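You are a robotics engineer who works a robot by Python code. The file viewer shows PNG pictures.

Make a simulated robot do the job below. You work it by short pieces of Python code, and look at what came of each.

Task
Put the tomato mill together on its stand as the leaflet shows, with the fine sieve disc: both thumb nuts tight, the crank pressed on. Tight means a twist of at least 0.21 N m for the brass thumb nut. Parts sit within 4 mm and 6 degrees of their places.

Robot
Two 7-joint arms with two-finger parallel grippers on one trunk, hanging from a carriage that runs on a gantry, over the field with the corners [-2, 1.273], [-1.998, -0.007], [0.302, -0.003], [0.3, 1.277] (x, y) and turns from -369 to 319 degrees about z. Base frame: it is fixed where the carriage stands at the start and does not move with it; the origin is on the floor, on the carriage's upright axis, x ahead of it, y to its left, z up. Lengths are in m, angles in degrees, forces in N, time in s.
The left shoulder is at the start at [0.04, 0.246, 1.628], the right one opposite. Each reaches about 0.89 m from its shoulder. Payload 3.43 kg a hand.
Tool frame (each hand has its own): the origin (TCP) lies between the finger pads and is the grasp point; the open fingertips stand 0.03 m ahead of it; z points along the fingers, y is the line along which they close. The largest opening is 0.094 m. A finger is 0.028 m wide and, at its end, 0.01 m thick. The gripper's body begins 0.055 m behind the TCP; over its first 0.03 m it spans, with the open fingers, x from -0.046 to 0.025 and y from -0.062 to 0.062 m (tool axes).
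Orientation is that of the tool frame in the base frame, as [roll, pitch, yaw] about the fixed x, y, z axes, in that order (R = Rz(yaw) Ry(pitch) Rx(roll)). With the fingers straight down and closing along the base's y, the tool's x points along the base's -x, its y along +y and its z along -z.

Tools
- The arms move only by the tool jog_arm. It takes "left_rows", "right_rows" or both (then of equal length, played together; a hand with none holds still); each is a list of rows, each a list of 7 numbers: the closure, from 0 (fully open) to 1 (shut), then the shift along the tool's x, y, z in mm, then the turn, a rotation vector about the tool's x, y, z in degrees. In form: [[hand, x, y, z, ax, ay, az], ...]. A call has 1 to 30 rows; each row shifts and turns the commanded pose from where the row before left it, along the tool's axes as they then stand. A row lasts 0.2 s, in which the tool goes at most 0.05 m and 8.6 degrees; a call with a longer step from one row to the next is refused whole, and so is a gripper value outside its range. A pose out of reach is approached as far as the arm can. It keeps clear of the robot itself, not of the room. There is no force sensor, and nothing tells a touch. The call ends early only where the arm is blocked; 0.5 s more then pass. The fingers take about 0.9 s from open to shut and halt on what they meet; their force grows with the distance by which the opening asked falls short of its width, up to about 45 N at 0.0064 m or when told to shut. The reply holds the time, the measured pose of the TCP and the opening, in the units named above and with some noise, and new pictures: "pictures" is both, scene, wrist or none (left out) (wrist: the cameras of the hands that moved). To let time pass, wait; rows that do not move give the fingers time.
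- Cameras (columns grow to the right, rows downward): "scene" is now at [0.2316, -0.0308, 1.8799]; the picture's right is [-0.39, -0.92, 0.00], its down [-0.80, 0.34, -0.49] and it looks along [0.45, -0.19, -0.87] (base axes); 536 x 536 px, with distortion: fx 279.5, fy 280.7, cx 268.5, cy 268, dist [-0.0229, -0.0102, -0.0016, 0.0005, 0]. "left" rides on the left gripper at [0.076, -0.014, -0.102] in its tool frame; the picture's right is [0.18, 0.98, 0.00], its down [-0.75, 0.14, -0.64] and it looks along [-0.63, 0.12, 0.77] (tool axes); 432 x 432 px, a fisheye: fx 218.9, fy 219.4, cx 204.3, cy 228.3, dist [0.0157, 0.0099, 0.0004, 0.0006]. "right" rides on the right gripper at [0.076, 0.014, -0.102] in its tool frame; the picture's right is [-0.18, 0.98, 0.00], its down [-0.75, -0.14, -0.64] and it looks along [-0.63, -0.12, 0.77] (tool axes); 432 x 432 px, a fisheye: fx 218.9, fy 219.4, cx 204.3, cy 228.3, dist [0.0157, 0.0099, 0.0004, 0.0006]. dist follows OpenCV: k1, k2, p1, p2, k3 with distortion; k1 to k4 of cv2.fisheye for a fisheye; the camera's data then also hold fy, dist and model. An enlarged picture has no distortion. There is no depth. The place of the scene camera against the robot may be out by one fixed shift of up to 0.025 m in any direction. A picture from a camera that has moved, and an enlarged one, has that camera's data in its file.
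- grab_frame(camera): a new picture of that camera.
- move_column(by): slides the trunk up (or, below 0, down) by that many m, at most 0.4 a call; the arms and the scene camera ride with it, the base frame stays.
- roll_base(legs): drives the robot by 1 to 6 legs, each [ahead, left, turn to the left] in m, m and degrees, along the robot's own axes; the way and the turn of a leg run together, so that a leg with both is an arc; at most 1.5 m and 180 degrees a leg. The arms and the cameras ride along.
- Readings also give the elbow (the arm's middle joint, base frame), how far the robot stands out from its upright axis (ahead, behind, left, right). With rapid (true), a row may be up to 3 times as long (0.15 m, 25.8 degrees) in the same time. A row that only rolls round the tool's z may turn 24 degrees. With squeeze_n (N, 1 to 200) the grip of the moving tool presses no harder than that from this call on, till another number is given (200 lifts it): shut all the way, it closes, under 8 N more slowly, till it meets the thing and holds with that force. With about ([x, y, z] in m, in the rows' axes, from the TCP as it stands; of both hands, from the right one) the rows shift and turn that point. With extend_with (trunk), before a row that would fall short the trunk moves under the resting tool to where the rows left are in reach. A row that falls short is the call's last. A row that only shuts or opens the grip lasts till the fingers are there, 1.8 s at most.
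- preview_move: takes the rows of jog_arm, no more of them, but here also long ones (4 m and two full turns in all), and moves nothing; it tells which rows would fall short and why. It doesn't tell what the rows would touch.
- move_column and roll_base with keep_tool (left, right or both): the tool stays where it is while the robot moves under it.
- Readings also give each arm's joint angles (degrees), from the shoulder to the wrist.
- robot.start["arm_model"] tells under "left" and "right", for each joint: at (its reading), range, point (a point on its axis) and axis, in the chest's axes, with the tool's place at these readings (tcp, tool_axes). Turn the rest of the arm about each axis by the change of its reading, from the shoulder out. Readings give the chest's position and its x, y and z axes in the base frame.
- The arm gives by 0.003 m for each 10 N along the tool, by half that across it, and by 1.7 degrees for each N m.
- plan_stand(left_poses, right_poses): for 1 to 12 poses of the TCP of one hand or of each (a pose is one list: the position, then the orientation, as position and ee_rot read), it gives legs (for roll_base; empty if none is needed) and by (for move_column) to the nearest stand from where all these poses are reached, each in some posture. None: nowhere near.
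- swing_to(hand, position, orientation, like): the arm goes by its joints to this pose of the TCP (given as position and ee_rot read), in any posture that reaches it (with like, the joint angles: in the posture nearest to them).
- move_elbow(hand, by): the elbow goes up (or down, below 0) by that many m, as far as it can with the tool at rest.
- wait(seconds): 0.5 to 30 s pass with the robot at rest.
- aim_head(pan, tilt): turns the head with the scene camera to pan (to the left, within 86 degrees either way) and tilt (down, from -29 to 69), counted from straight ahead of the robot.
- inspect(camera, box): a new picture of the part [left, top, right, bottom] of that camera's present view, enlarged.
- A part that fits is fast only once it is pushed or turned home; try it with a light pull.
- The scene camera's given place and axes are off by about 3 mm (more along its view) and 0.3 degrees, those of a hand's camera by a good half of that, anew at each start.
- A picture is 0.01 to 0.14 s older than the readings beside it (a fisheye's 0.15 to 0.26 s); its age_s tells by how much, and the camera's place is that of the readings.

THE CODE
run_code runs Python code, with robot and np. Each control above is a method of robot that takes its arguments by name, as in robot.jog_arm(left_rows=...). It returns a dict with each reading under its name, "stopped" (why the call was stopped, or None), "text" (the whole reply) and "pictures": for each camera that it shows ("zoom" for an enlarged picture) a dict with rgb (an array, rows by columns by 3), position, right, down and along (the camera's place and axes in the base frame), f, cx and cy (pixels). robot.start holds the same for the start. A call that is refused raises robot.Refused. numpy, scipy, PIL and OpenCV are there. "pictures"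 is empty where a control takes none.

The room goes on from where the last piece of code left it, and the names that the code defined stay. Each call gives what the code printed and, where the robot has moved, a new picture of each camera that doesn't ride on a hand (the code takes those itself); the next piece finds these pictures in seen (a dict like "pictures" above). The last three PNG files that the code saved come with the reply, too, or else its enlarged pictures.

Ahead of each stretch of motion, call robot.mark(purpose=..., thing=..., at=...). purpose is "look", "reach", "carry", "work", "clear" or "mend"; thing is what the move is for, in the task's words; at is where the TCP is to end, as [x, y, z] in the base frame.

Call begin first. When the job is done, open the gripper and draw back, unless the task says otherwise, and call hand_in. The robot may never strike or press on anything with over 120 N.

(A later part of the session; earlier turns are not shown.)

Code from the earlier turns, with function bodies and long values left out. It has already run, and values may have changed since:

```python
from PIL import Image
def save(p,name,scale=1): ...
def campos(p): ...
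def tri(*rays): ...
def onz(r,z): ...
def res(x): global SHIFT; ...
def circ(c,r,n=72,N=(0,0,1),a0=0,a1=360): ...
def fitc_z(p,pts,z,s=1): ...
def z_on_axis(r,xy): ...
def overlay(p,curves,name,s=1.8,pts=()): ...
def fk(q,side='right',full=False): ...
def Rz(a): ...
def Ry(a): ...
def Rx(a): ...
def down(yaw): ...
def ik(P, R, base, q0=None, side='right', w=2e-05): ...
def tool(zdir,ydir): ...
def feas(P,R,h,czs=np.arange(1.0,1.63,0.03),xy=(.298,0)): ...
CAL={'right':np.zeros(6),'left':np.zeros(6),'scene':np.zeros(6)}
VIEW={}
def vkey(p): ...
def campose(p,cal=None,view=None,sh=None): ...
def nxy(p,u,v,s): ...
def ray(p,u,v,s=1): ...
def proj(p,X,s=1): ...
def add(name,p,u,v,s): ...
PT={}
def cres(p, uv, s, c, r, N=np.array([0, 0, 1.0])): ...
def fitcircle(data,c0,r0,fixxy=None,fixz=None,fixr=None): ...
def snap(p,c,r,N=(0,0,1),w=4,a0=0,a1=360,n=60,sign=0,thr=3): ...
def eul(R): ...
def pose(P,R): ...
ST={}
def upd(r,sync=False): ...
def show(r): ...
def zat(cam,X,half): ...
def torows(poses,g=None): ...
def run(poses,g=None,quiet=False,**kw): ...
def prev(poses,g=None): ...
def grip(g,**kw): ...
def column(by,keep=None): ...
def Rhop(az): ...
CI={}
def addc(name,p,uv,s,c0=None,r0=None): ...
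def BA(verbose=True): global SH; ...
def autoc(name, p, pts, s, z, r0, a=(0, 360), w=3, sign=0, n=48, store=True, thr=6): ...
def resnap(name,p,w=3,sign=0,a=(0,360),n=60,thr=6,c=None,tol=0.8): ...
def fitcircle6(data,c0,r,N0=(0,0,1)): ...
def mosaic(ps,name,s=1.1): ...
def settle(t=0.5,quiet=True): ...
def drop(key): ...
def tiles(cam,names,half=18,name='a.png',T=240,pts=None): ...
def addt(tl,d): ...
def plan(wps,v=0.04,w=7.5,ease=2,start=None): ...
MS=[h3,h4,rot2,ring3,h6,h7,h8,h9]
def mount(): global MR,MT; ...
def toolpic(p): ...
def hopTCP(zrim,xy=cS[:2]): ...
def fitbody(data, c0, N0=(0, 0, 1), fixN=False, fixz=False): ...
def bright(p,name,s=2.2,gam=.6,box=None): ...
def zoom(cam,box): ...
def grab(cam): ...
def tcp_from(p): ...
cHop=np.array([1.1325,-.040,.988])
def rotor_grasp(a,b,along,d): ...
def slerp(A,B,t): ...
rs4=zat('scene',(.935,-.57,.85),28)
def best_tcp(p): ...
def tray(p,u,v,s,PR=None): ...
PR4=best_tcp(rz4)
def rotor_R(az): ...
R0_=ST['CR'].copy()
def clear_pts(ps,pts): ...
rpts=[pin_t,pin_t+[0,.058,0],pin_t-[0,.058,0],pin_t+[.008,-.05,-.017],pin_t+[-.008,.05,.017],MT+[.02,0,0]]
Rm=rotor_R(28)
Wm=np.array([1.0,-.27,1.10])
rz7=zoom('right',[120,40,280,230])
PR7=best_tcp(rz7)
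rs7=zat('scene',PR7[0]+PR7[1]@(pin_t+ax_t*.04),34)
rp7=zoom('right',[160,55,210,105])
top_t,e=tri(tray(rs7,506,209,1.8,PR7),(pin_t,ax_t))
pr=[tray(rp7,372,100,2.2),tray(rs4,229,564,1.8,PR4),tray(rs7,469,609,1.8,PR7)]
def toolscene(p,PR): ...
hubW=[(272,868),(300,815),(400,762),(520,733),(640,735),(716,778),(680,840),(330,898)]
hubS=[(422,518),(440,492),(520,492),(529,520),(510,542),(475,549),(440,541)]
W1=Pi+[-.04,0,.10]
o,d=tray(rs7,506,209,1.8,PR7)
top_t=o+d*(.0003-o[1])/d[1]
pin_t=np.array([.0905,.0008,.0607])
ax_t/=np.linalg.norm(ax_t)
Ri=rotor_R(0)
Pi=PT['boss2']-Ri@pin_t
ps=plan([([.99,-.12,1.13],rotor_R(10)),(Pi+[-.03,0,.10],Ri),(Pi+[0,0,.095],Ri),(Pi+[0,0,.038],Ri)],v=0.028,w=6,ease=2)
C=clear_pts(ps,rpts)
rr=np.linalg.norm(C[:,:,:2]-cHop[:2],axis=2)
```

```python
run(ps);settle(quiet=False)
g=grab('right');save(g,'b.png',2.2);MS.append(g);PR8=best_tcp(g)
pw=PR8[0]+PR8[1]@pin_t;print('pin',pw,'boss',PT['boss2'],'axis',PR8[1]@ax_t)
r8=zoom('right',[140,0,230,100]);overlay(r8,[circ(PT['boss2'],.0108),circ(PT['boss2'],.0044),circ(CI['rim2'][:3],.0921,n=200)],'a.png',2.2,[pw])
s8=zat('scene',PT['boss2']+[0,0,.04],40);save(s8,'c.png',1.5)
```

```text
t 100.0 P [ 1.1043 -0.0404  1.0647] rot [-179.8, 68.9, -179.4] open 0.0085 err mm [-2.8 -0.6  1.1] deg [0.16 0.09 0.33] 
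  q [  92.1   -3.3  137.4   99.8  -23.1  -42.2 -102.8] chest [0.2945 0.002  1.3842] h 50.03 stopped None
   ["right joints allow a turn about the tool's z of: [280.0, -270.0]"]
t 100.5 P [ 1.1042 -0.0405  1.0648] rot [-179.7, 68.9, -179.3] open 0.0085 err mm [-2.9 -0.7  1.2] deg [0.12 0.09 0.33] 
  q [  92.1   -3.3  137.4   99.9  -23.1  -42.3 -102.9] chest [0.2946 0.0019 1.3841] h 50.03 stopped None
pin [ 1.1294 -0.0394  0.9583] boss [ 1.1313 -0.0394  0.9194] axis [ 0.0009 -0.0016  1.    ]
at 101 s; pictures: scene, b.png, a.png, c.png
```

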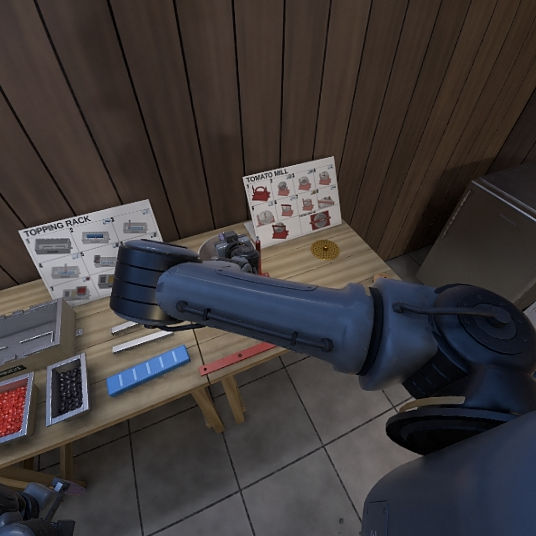

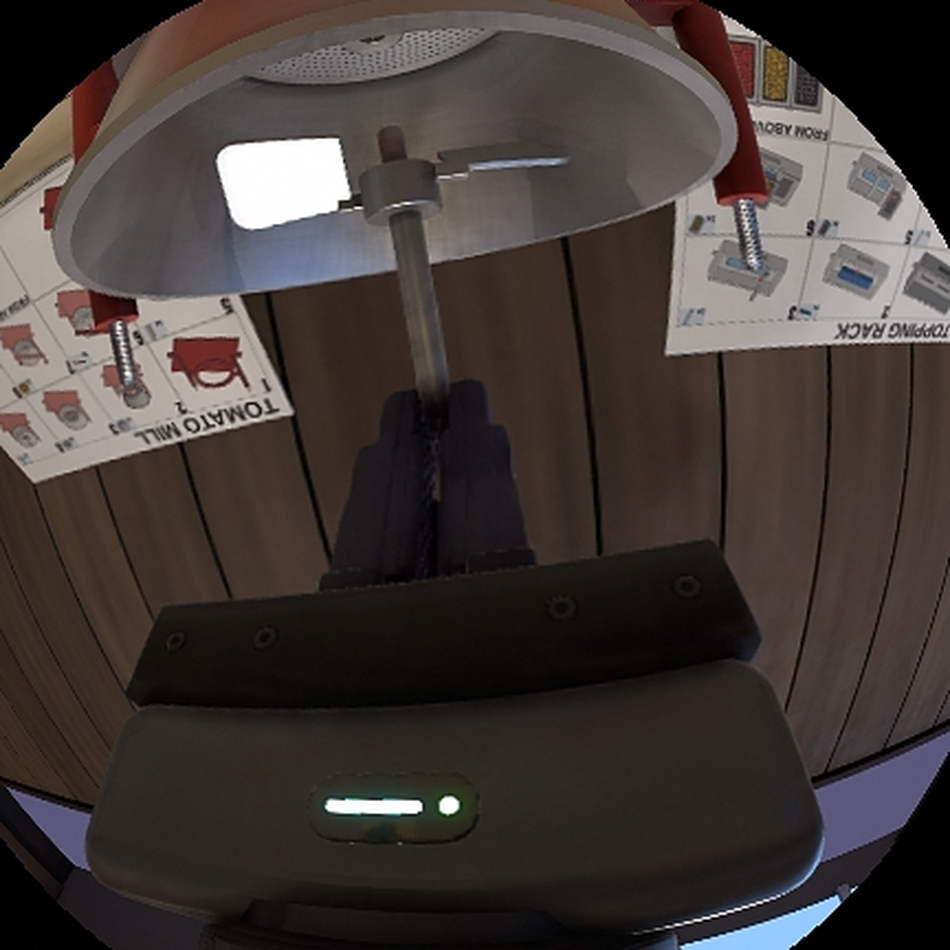

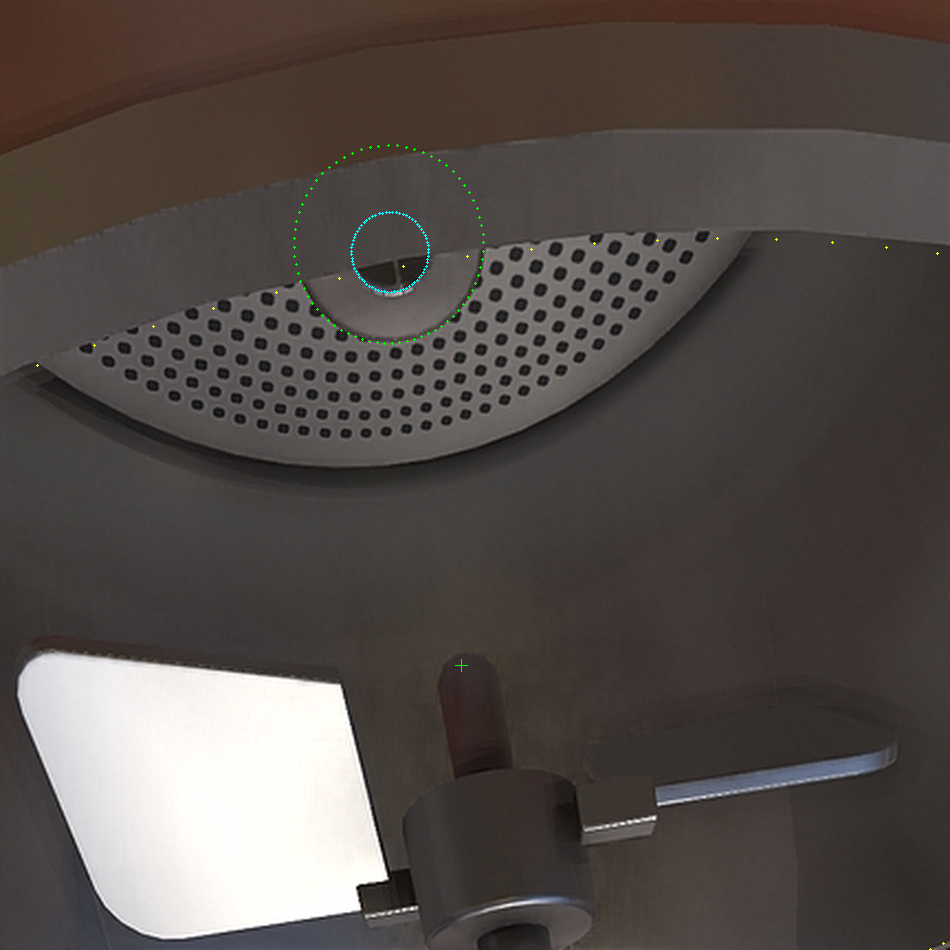

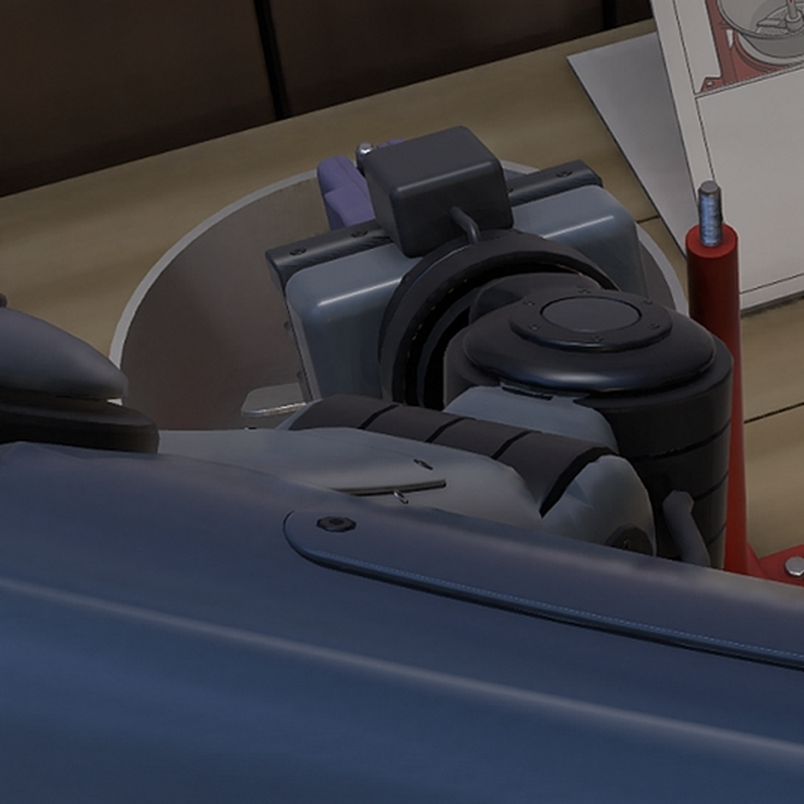

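```python
r9=zoom('right',[150,5,195,35]);bright(r9,'a.png',gam=.8)
rp9=zoom('right',[160,55,210,105]);bright(rp9,'b.png',gam=.6)
Pt,Rt=tcp_from(r8);print('pin (cam)',Pt+Rt@pin_t,'pin (reading)',ST['P']+ST['R']@pin_t)
uv=snap(r8,PT['boss2'],.0108,w=3,a0=-80,a1=80,sign=-1);print(len(uv),fitbody([(r8,uv,1,0,.0108)],PT['boss2'],fixN=True,fixz=True))
uv2=snap(r8,PT['boss2']-[0,0,.021],.0614,w=4,a0=-45,a1=45,sign=-1);print(len(uv2),fitbody([(r8,uv2,1,.021,.0614)],PT['boss2'],fixN=True,fixz=True))
print(fitbody([(r8,uv,1,0,.0108),(r8,uv2,1,.021,.0614)],PT['boss2'],fixN=True))
sL=zat('right',PT['studL'],14);sR=zat('right',PT['studR'],14)
for p,k,n in ((sL,'studL','c.png'),(sR,'studR','d.png')): overlay(p,[],n,1.1,[PT[k]])
M=Image.new('RGB',(950,475));M.paste(Image.open('c.png'),(0,0));M.paste(Image.open('d.png'),(475,0));M.save('c.png');import os;os.remove('d.png')
```

```text
pin (cam) [ 1.1304 -0.039   0.9582] pin (reading) [ 1.1282 -0.0397  0.9585]
25 (array([ 1.1316, -0.04  ,  0.9194]), array([0., 0., 1.]), [0.96])
59 (array([ 1.1327, -0.0395,  0.9194]), array([0., 0., 1.]), [0.14])
(array([ 1.1254, -0.0394,  0.9238]), array([0., 0., 1.]), [1.32, 0.45])
at 101 s; pictures: a.png, b.png, c.png
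```

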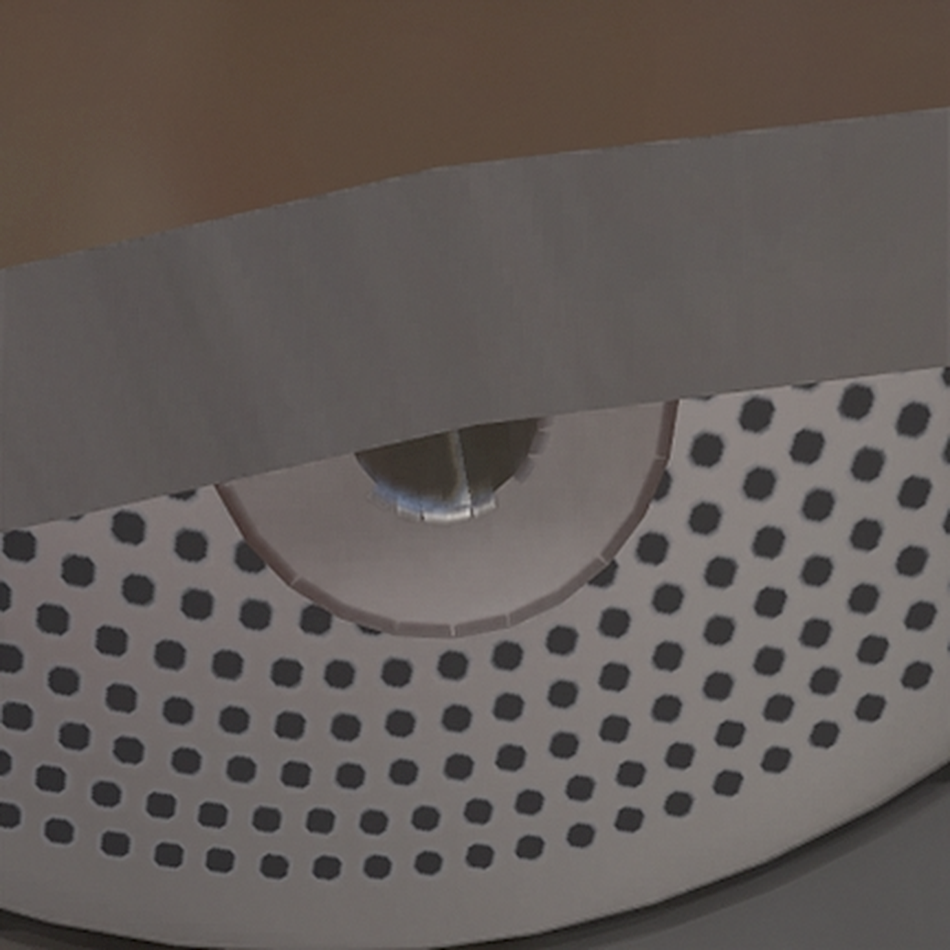

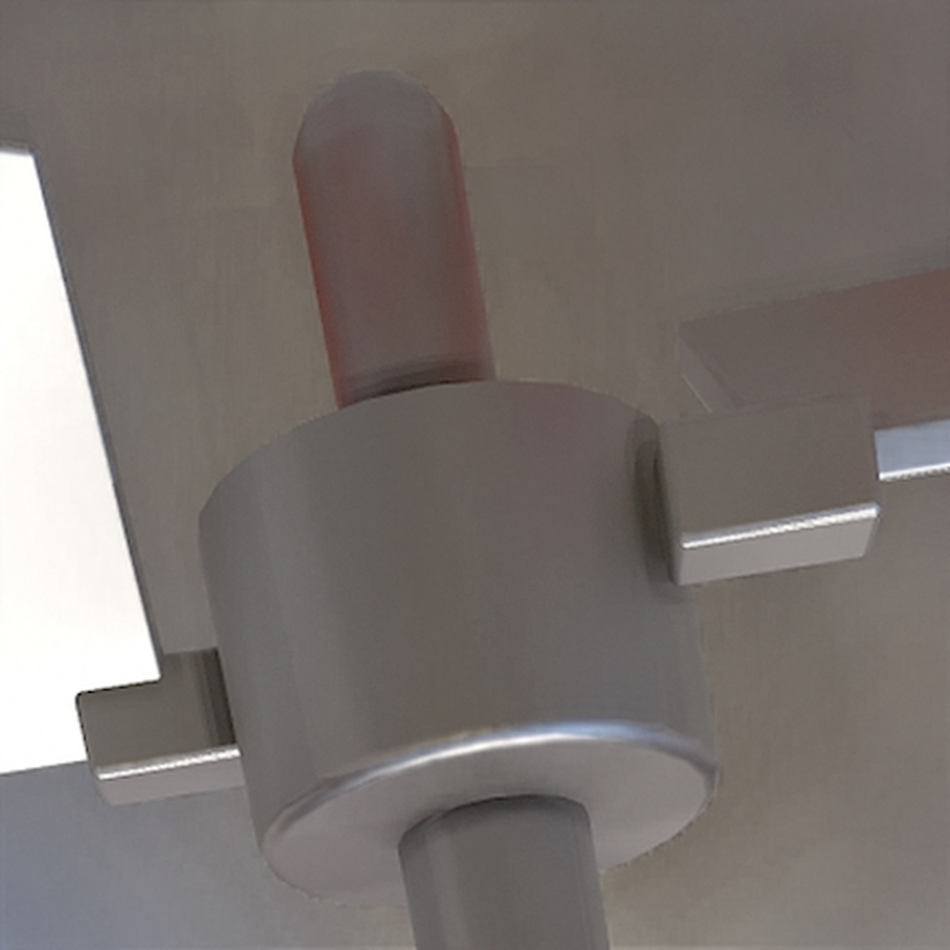

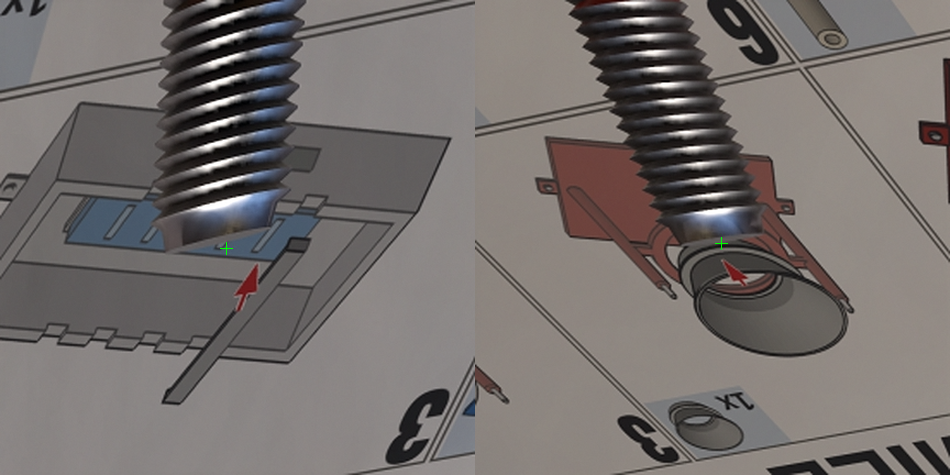

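```python
c,r_,e=fitc_z(r9,[(216,486),(255,548),(300,590),(385,628),(455,638),(555,610),(640,530),(672,460),(680,400)],.9189,2.2);print(c,r_,e)
u,v=proj(r9,c+[0,0,.0005],2.2)[0];add('boss2',r9,u,v,2.2)
add('studL',sL,222,241,1.1);add('studR',sR,247,238,1.1)
BA(['boss2','studL','studR'])
Pt,Rt=tcp_from(r8);pw=Pt+Rt@pin_t;print('pin',pw,'corr',(PT['boss2']-pw)*1e3,VIEW[vkey(r8)]*1e3)
print(onz(ray(r9,u,v,2.2),PT['boss2'][2])-pw)
```

```text
[ 1.1319 -0.0391  0.9189] 0.010971308495212119 9.226148315759697e-05
studL [1.1317 0.0713 1.0161] sd [0.5 0.4 0.5] res [0.6 0.6 0.7 0.5 0.4 0.1 0.2 0.2]
studR [ 1.1329 -0.1524  1.016 ] sd [0.4 0.4 0.4] res [0.4 0.2 0.3 0.7 1.  0.5 1.7 0.8 0.1]
boss2 [ 1.1311 -0.0391  0.92  ] sd [0.7 0.4 0.7] res [0.1 0.2 0.3 0.2]
right [ 1.54 -0.38 -1.29] [-0.037  0.209  0.074] sd [0.4 0.4 0.4] [0.06 0.05 0.05]
left [0.71 1.54 0.43] [-0.077 -0.078 -0.105] sd [0.8 1.1 0.9] [0.1  0.08 0.07]
scene [-2.11  2.35  0.58] [-0.198 -0.177 -0.063] sd [1.6 2.2 2.1] [0.08 0.07 0.06]
SH [-0.0112  0.0078 -0.0107] cost 69.2 149 486 view corr rms mm [0.17 0.22 0.1 ]
pin [ 1.1303 -0.0391  0.9581] corr [  0.7782   0.0635 -38.1518] [-0.1187  0.0343 -0.1228  0.0806 -0.0662 -0.0333]
[ 0.0008  0.0001 -0.0382]
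at 101 s; pictures: none, as the robot has not moved
```

```python
P0=ST['CP'].copy()
run(plan([(P0+[.0008,0,-.015],None),(P0+[.0008,0,-.035],None)],v=0.012,ease=1));settle(quiet=False)
def studs_view(name='a.png'):
    a=zat('right',PT['studL'],14);b=zat('right',PT['studR'],14)
    M=Image.new('RGB',(950,475))
    for i,(p,k) in enumerate(((a,'studL'),(b,'studR'))):
        overlay(p,[],'/tmp/t.png',1.1,[PT[k]]);M.paste(Image.open('/tmp/t.png'),(475*i,0))
    M.save(name);return a,b
sL,sR=studs_view();MS.append(sL)
Pt,Rt=tcp_from(sL);print('pin (cam)',Pt+Rt@pin_t,'pin (reading)',ST['P']+ST['R']@pin_t,PT['boss2'])
```

```text
t 101.8 P [ 1.1082 -0.0404  1.0314] rot [-179.8, 68.9, -179.4] open 0.0085 err mm [ 0.3 -0.6  2.8] deg [0.16 0.09 0.33] 
  q [ 84.3  -5.  134.8  95.4 -25.1 -39.7 -95.3] chest [0.2954 0.0005 1.3819] h 50.03 stopped None
   ["right joints allow a turn about the tool's z of: [280.0, -270.0]"]
t 102.3 P [ 1.1079 -0.0404  1.0309] rot [-179.7, 68.9, -179.4] open 0.0085 err mm [-0.  -0.6  2.3] deg [0.12 0.09 0.23] 
  q [ 84.3  -5.  134.8  95.3 -25.2 -39.6 -95.3] chest [0.2952 0.0005 1.3819] h 50.03 stopped None
pin (cam) [ 1.1311 -0.0387  0.9232] pin (reading) [ 1.1319 -0.0397  0.9246] [ 1.1311 -0.0391  0.92  ]
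at 102 s; pictures: scene, t.png, a.png
```

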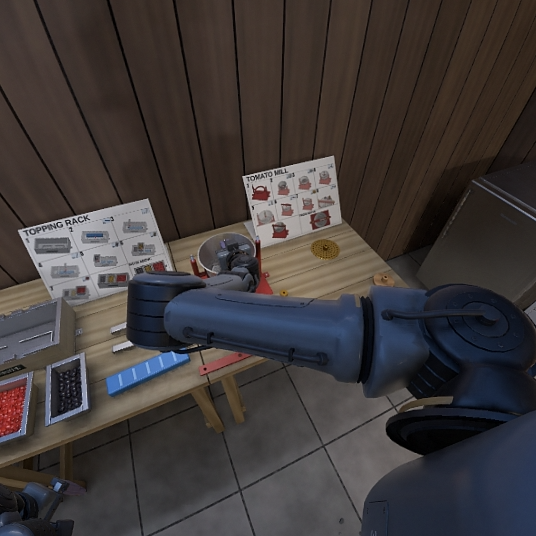

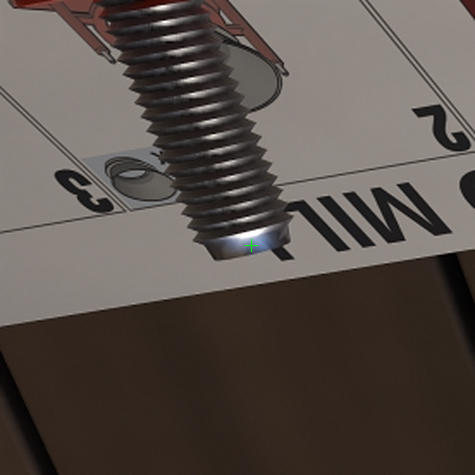

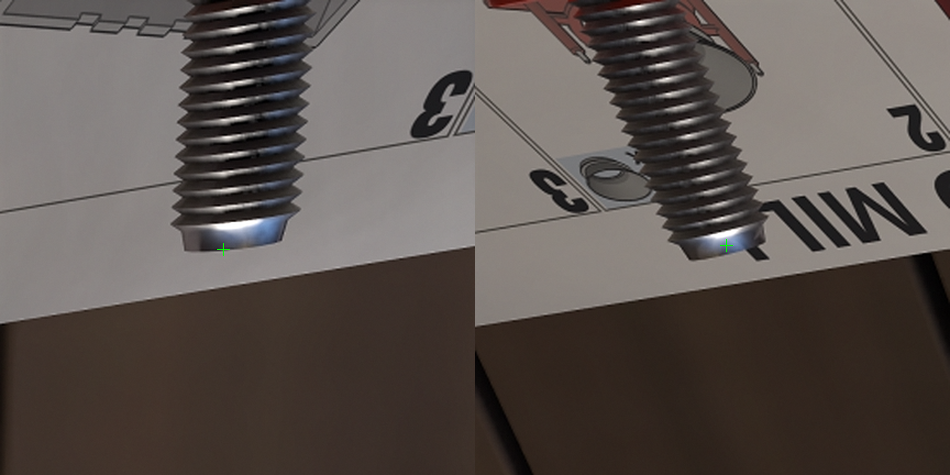

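```python
def shaftpic(): return zoom('right',[165,120,225,195])
sh0=shaftpic()
run(plan([(ST['CP']+[0,0,-.009],None)],v=0.004,ease=1));settle(quiet=False)
sh1=shaftpic();sL,sR=zat('right',PT['studL'],14),zat('right',PT['studR'],14)
Pt,Rt=tcp_from(sL);print('pin (cam)',Pt+Rt@pin_t,'pin (reading)',ST['P']+ST['R']@pin_t)
mosaic([sh0,sh1],'a.png')
g=grab('right');bright(g,'b.png',gam=.8)
```

```text
t 103.3 P [ 1.1074 -0.0398  1.0206] rot [-179.8, 68.9, -179.4] open 0.0085 err mm [-0.5 -0.   1. ] deg [0.16 0.09 0.33] 
  q [ 78.1  -8.4 129.2  94.  -24.5 -37.2 -87.7] chest [0.296  0.0009 1.3826] h 50.03 stopped None
   ["right joints allow a turn about the tool's z of: [280.0, -270.0]"]
t 103.8 P [ 1.1076 -0.0399  1.0208] rot [-179.7, 68.9, -179.4] open 0.0085 err mm [-0.3 -0.1  1.2] deg [0.12 0.09 0.23] 
  q [ 78.1  -8.4 129.2  94.  -24.5 -37.2 -87.8] chest [0.2961 0.0009 1.3827] h 50.03 stopped None
pin (cam) [ 1.1314 -0.0396  0.9132] pin (reading) [ 1.1316 -0.0392  0.9145]
at 104 s; pictures: scene, a.png, b.png
```

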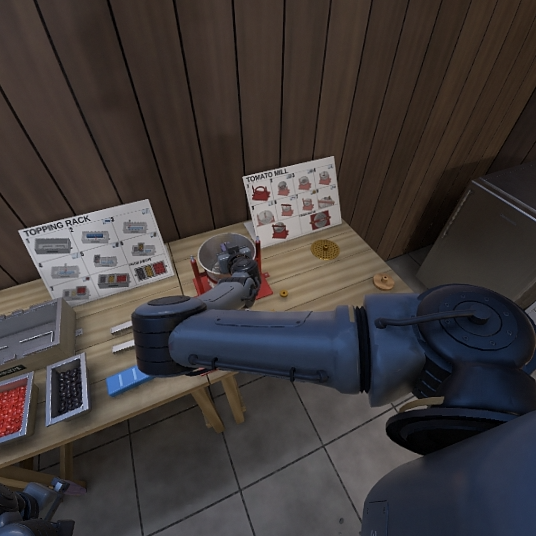

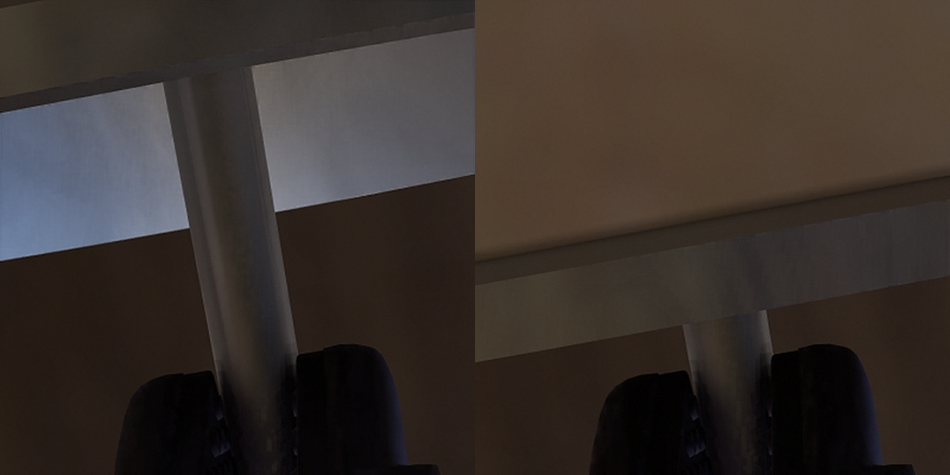

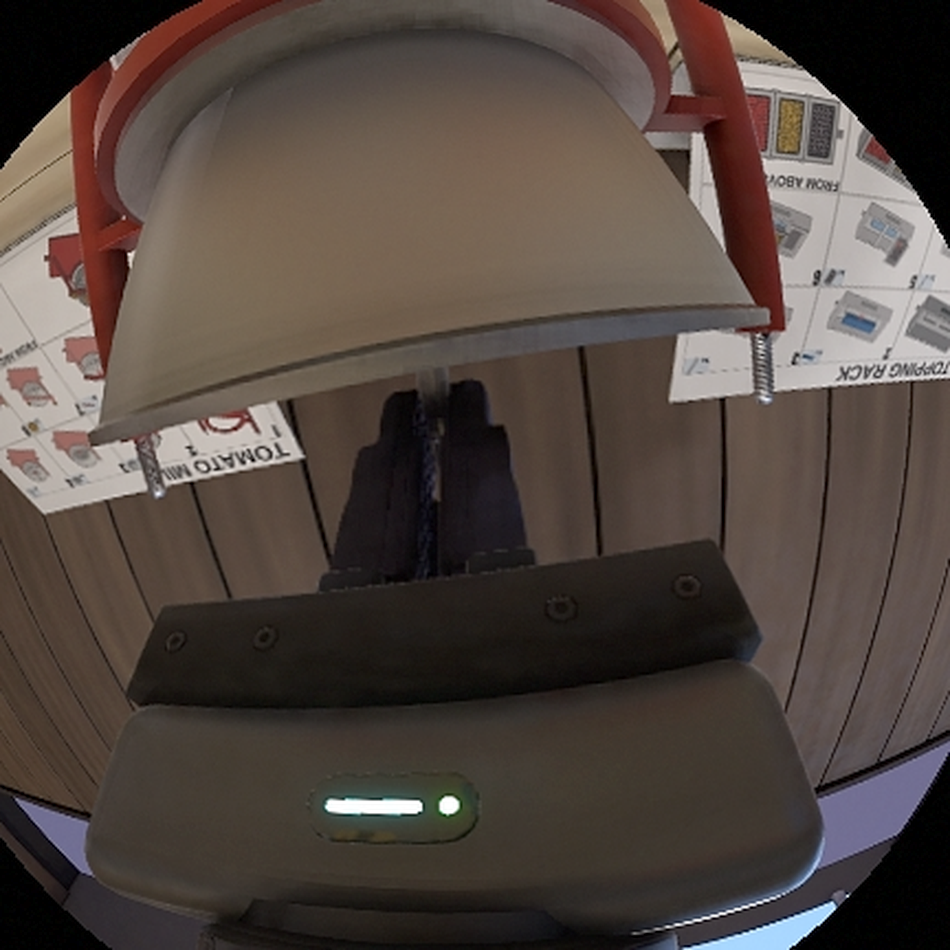

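```python
run(plan([(ST['CP']+[0,0,-.0082],None)],v=0.004,ease=1));settle(quiet=False)
sL=zat('right',PT['studL'],14)
Pt,Rt=tcp_from(sL);print('pin (cam)',Pt+Rt@pin_t,'pin (reading)',ST['P']+ST['R']@pin_t)
s=zat('scene',PT['boss2']+[0,0,.05],35);bright(s,'a.png',1.8,.7)
```

```text
t 104.9 P [ 1.1065 -0.041   1.0112] rot [-179.5, 69.0, -179.4] open 0.0085 err mm [-1.4 -1.2 -0.2] deg [ 0.05 -0.01  0.05] 
  q [ 77.   -7.9 129.6  92.6 -25.3 -36.7 -87.3] chest [0.2961 0.0009 1.3827] h 50.03 stopped None
   ["right joints allow a turn about the tool's z of: [280.0, -270.0]"]
t 105.4 P [ 1.1065 -0.041   1.0114] rot [-179.8, 69.0, -179.3] open 0.0085 err mm [-1.4 -1.2 -0. ] deg [ 0.16 -0.01  0.43] 
  q [ 77.   -7.9 129.6  92.6 -25.2 -36.7 -87.3] chest [0.2961 0.0009 1.3827] h 50.03 stopped None
pin (cam) [ 1.1322 -0.0414  0.9056] pin (reading) [ 1.1307 -0.0401  0.9052]
at 105 s; pictures: scene, a.png
```

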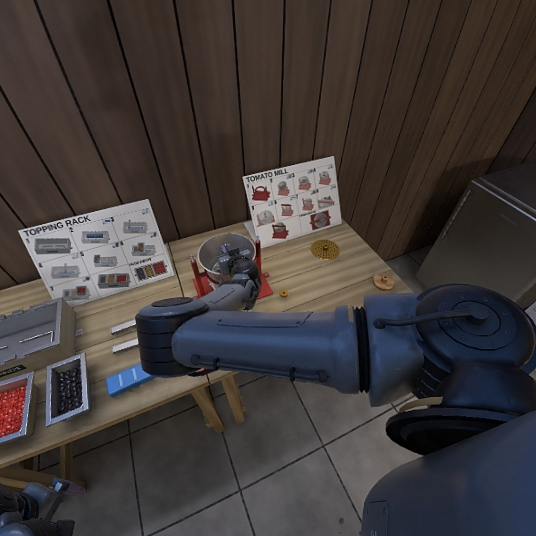

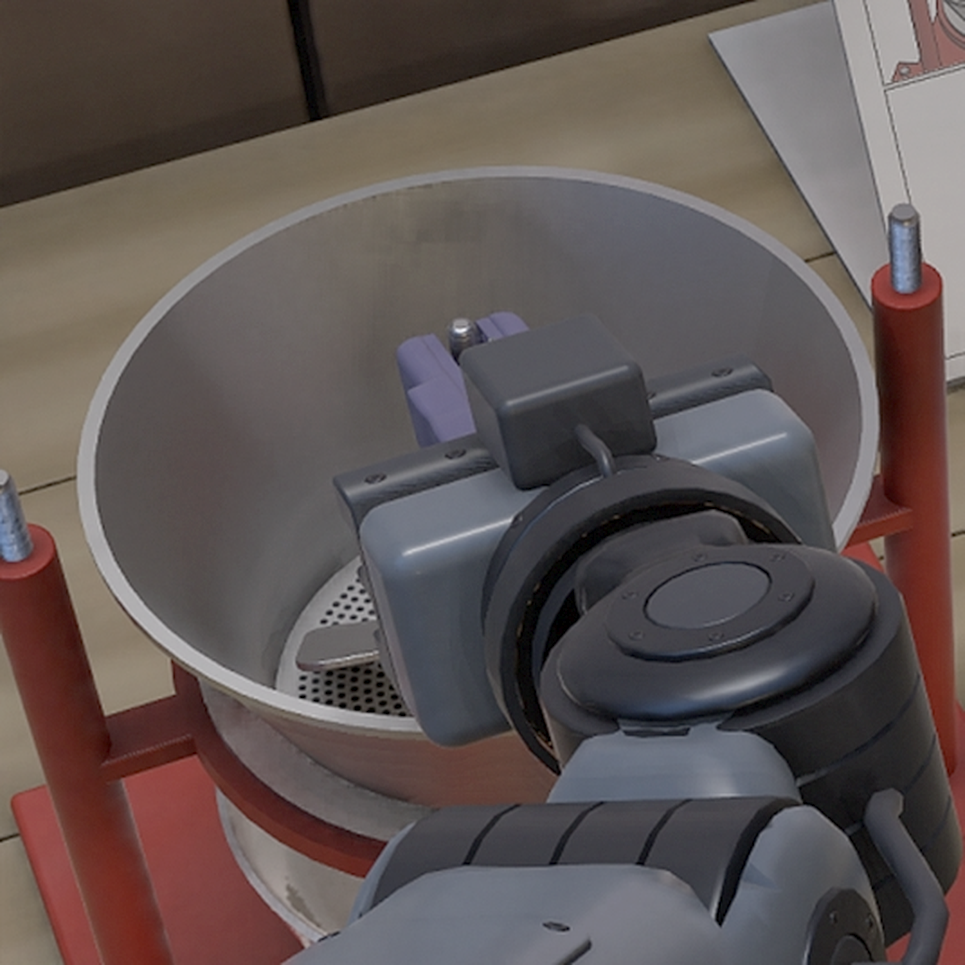

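```python
robot.mark(purpose='clear',thing='rotor',at=[1.02,-0.04,1.06])
grip(0.6)
zt=ST['CR'][:,2].copy()
ps=plan([(ST['CP']-zt*.05,None),(ST['CP']-zt*.11+[0,0,.02],None)],v=0.03,ease=2)
run(ps);settle()
ra=zat('right',(1.131,-.04,.985),60);bright(ra,'a.png',gam=.8)
Ps_=PT['sleeve']+[0,0,.06]
for yaw in (-15,0,20):
    q,e=ik(Ps_,down(yaw),(.296,.001,50,1.382),[0,0,50,100,0,-100,0]);print(yaw,q,e)
qa=ST['q']
for t in np.linspace(0,1,9):
    P,R,pts=fk(qa+(q-qa)*t,full=True);B=Rz(50);print(np.round(B@P+ST['chest'],3),np.round(B@R[:,2],2),np.round(B@pts[3]+ST['chest'],2))
```

```text
t 106.2 P [ 1.1066 -0.041   1.0115] rot [-179.8, 69.0, -179.3] open 0.0377 err mm [-1.3 -1.2  0.1] deg [ 0.16 -0.01  0.43] 
  q [ 77.   -7.9 129.5  92.6 -25.2 -36.7 -87.3] chest [0.2962 0.0009 1.3827] h 50.03 stopped None
   ["right joints allow a turn about the tool's z of: [280.0, -270.0]"]
t 107.8 P [ 1.0033 -0.041   1.073 ] rot [-179.7, 68.8, -179.5] open 0.0377 err mm [-1.9 -1.2  2.2] deg [0.12 0.19 0.13] 
  q [ 84.4 -21.4 134.9 118.3 -35.4 -43.8 -75.1] chest [0.2962 0.001  1.3831] h 50.03 stopped None
   ["right joints allow a turn about the tool's z of: [250.0, -100.0]"]
-15 [  -2.3881   -1.478    57.2541  108.0044    4.499  -105.5176    3.4019] 1.1976396533502707e-06
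0 [  -1.0836   -2.3031   59.4278  108.0235   -0.9191 -105.4934   -8.573 ] 3.158156114600811e-06
20 [   0.7465   -3.2345   62.3433  107.9446   -8.1092 -105.5749  -24.5578] 6.736473957628062e-06
[ 1.004 -0.041  1.071] [ 0.93  0.01 -0.36] [0.64 0.18 1.33]
[ 1.013 -0.079  1.055] [ 0.91  0.06 -0.4 ] [0.64 0.17 1.27]
[ 1.016 -0.111  1.042] [ 0.88  0.11 -0.47] [0.64 0.14 1.22]
[ 1.015 -0.134  1.031] [ 0.82  0.16 -0.56] [0.64 0.11 1.17]
[ 1.007 -0.15   1.017] [ 0.72  0.2  -0.66] [0.62 0.07 1.13]
[ 0.991 -0.159  0.999] [ 0.6   0.21 -0.78] [0.6  0.03 1.1 ]
[ 0.965 -0.166  0.976] [ 0.43  0.18 -0.89] [ 0.58 -0.02  1.07]
[ 0.928 -0.174  0.948] [ 0.23  0.11 -0.97] [ 0.56 -0.07  1.05]
[ 0.879 -0.186  0.92 ] [-0. -0. -1.] [ 0.53 -0.12  1.04]
at 108 s; pictures: scene, a.png
```

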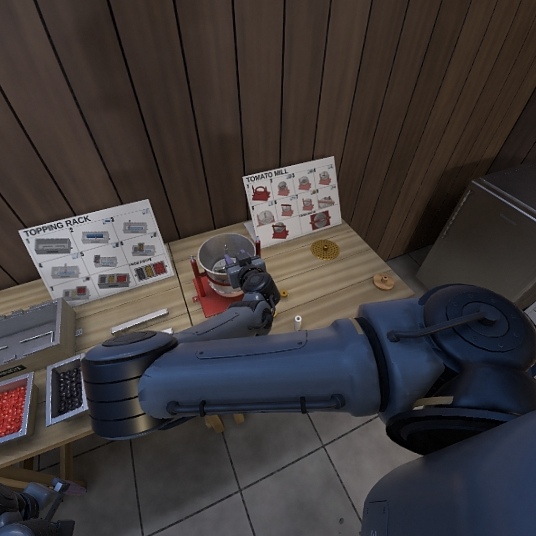

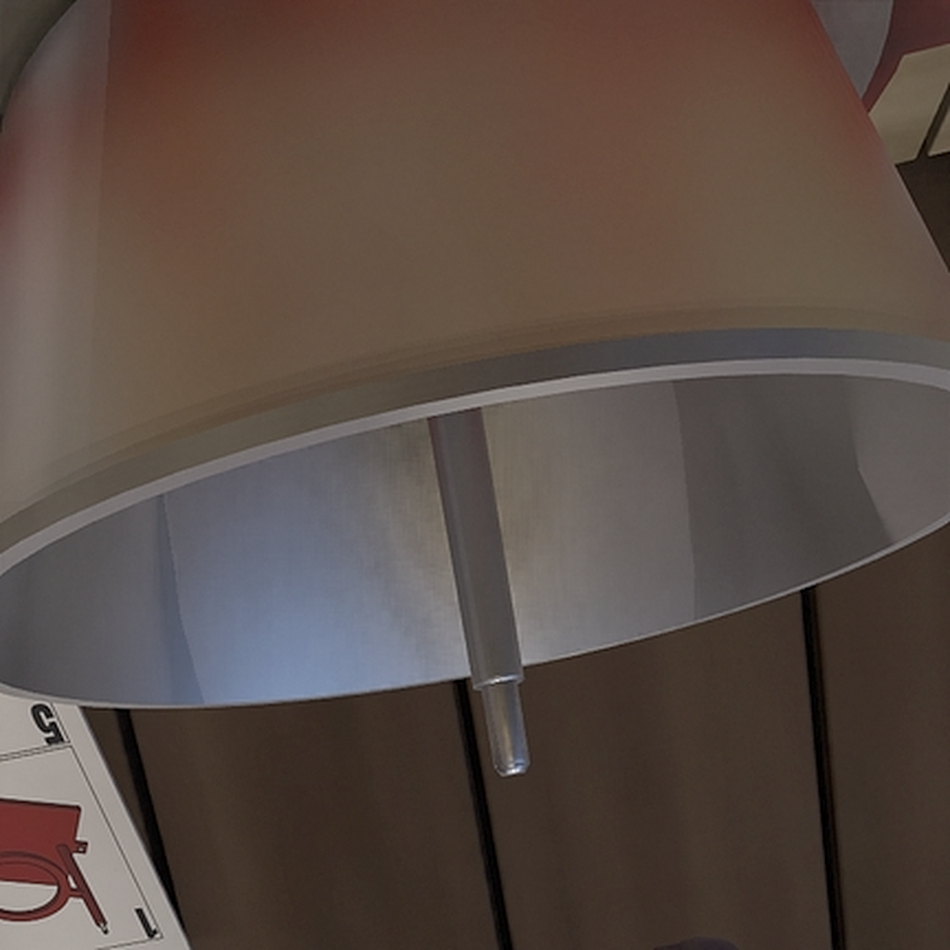

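```python
add('shaft',ra,511,771,2.2)
Ps_=PT['sleeve']+[0,0,.065]
robot.mark(purpose='reach',thing='sleeve',at=list(PT['sleeve']+[0,0,.004]))
column(0.075)
q,e=ik(Ps_,down(90),(.296,.001,50,1.457),[0,0,55,100,0,-95,-90]);print(q,e)
qa=ST['q']
for t in np.linspace(0,1,7):
    P,R,pts=fk(qa+(q-qa)*t,full=True);B=Rz(50);print(np.round(B@P+ST['chest'],3),np.round(B@R[:,2],2),np.round(B@(P+R@MT)+ST['chest'],2))
r=robot.swing_to(hand='right',position=[float(a) for a in Ps_],orientation=eul(down(90)),like=[float(a) for a in q]);upd(r);ST['CP']=Ps_.copy();ST['CR']=down(90);show(r)
settle(quiet=False)
sl=zat('right',PT['sleeve']-[0,0,.01],30);overlay(sl,[circ(PT['sleeve'],.0105),circ(PT['sleeve'],.0058)],'a.png',2.2);MS.append(sl)
s11=zat('scene',(1.131,-.04,.96),36);bright(s11,'b.png',1.8,.8)
```

```text
t 109.8 P [ 1.004  -0.041   1.1466] rot [-179.7, 68.9, -179.5] open 0.0377 err mm [0. 0. 0.] deg [0. 0. 0.] 
  q [ 84.6 -21.3 134.9 118.3 -35.2 -43.9 -75.4] chest [0.2952 0.001  1.4574] h 50.03 stopped None
[ -1.5558  -3.1957  59.958   97.9493  -3.3699 -94.4138 -96.6534] 2.205081163243043e-06
[ 1.003 -0.041  1.146] [ 0.93  0.   -0.36] [ 0.88 -0.03  1.11]
[ 1.02  -0.087  1.121] [ 0.91  0.07 -0.42] [ 0.9  -0.1   1.09]
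[ 1.028 -0.119  1.098] [ 0.85  0.14 -0.51] [ 0.91 -0.16  1.09]
[ 1.023 -0.138  1.07 ] [ 0.74  0.19 -0.65] [ 0.91 -0.2   1.08]
[ 1.    -0.149  1.03 ] [ 0.56  0.21 -0.8 ] [ 0.91 -0.23  1.07]
[ 0.953 -0.161  0.979] [ 0.31  0.14 -0.94] [ 0.89 -0.24  1.06]
[ 0.878 -0.185  0.924] [-0. -0. -1.] [ 0.86 -0.26  1.03]
t 113.4 P [ 0.8782 -0.1857  0.9223] rot [179.9, -0.2, -90.0] open 0.0377 err mm [-0.1 -0.2 -1.2] deg [-0.2  0.1 -0. ] 
  q [ -1.9  -3.1  59.6  97.8  -2.8 -94.1 -96.9] chest [0.2954 0.001  1.4576] h 50.03 stopped None
t 113.9 P [ 0.8784 -0.1857  0.9225] rot [179.9, -0.2, -90.1] open 0.0377 err mm [ 0.1 -0.2 -1. ] deg [-0.2  0.1 -0.1] 
  q [ -1.8  -3.1  59.6  97.8  -2.9 -94.1 -96.8] chest [0.2953 0.001  1.4576] h 50.03 stopped None
at 114 s; pictures: scene, a.png, b.png
```

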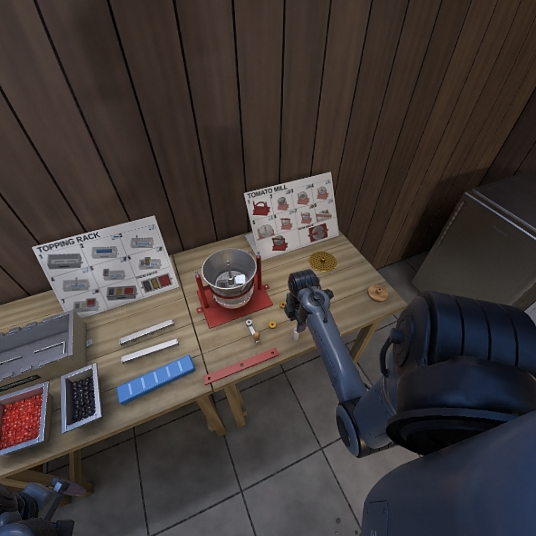

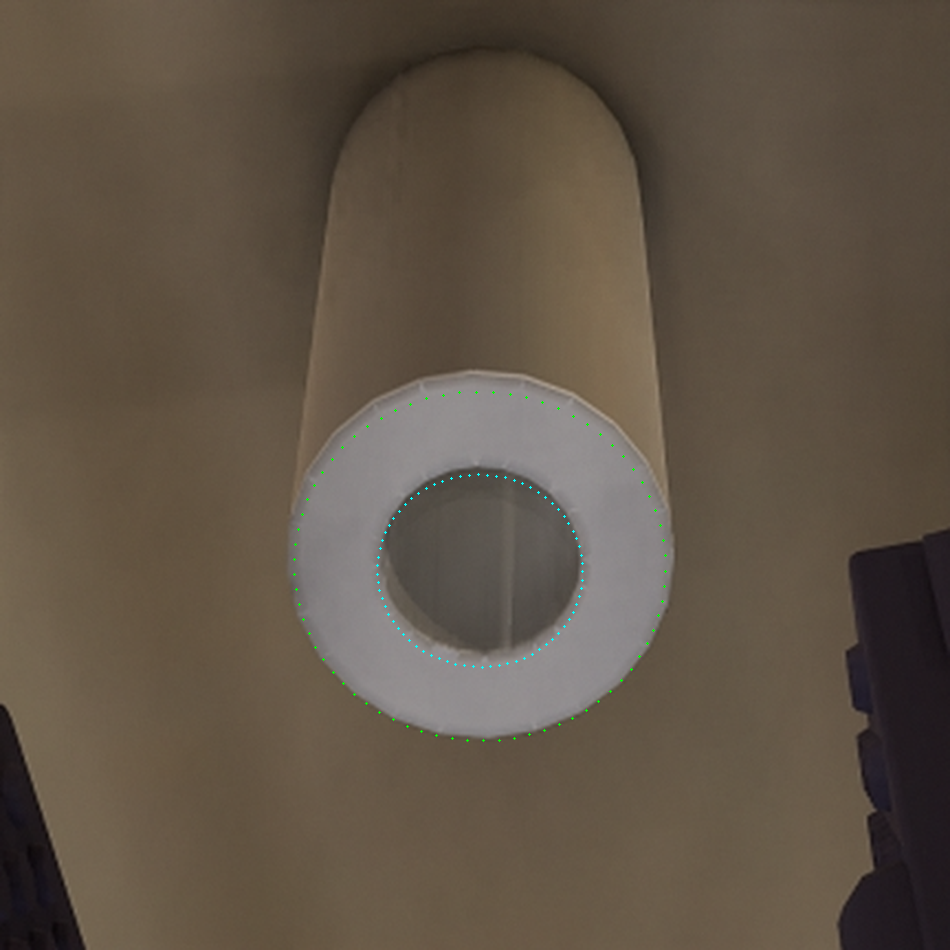

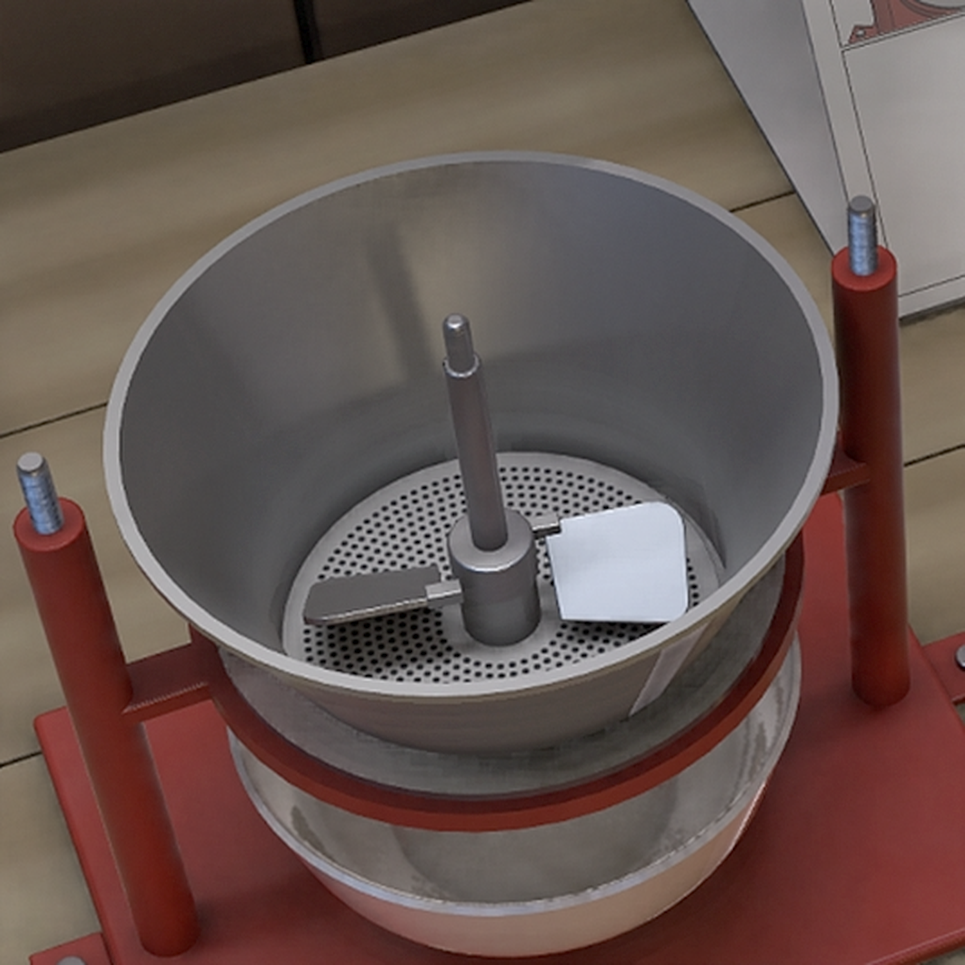

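```python
add('sleeve',sl,481,558,2.2);add('shaft',s11,456,320,1.8);add('studL',s11,31,461,1.8);add('studR',s11,861,203,1.8)
BA(['sleeve','shaft','studL','studR']);mount()
print('vane edge az',[onz(ray(s11,u,v,1.8),.930) for u,v in ((325,620),(430,598),(560,519),(660,502))])
Pt,Rt=best_tcp(sl);ST['CP']=(Pt*2+ST['CP'])/3
Pg=PT['sleeve']+[0,0,.003]
run(plan([(Pg+[0,0,.03],None),(Pg,None)],v=0.02,ease=1),.6)
grip(1.0,squeeze_n=25);settle(quiet=False)
sl2=zoom('right',[160,110,240,230]);bright(sl2,'a.png',gam=.8)
```

```text
sleeve [ 0.8784 -0.1857  0.8584] sd [0.3 0.3 0.7] res [0.5 0.1 0.6 0.4 0.7 0.8 0.  0.7 0.2 0.2]
studL [1.1317 0.0712 1.0163] sd [0.5 0.4 0.5] res [0.6 0.6 0.7 0.5 0.4 0.1 0.2 0.1 0.2]
studR [ 1.1329 -0.1526  1.016 ] sd [0.4 0.4 0.4] res [0.5 0.2 0.4 0.7 1.  0.5 1.6 0.7 0.1 0.6]
shaft [ 1.1321 -0.0407  1.0196] sd [1.  0.5 0.7] res [0.6 0.8]
right [ 1.48 -0.22 -1.33] [-0.025  0.202  0.077] sd [0.3 0.4 0.4] [0.06 0.05 0.05]
left [0.63 1.57 0.37] [-0.076 -0.084 -0.106] sd [0.8 1.1 0.8] [0.1  0.08 0.07]
scene [-2.02  2.32  0.54] [-0.201 -0.183 -0.064] sd [1.6 2.1 2.1] [0.08 0.07 0.05]
SH [-0.0112  0.0076 -0.0106] cost 71.4 154 486 view corr rms mm [0.19 0.24 0.09]
mount [  75.5395   14.6965 -102.2928] [0.8904 0.9612 0.7526] [0.0593 0.0615 0.0885] 20
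vane edge az [array([1.1247, 0.0094, 0.93  ]), array([ 1.1206, -0.0189,  0.93  ]), array([ 1.133 , -0.0604,  0.93  ]), array([ 1.1277, -0.0879,  0.93  ])]
t 115.3 P [ 0.878  -0.186   0.8615] rot [179.9, -0.2, -90.0] open 0.0377 err mm [-0.4 -0.3  0.1] deg [-0.2  0.1 -0. ] 
  q [ -1.7  -1.9  59.2  86.8  -3.3 -84.2 -95.9] chest [0.2953 0.001  1.4576] h 50.03 stopped None
   ["right joints allow a turn about the tool's z of: [360.0, -210.0]"]
t 116.7 P [ 0.878  -0.186   0.8614] rot [-180.0, -0.2, -90.0] open 0.0202 err mm [-0.4 -0.3  0. ] deg [-0.2 -0.   0. ] 
  q [ -1.7  -1.9  59.2  86.8  -3.3 -84.1 -95.9] chest [0.2953 0.001  1.4576] h 50.03 stopped None
   ["right joints allow a turn about the tool's z of: [360.0, -210.0]"]
t 117.2 P [ 0.878  -0.186   0.8614] rot [-180.0, -0.2, -90.0] open 0.0202 err mm [-0.4 -0.3  0. ] deg [-0.2 -0.   0. ] 
  q [ -1.7  -1.9  59.2  86.8  -3.3 -84.1 -95.9] chest [0.2953 0.001  1.4576] h 50.03 stopped None
at 117 s; pictures: scene, a.png
```

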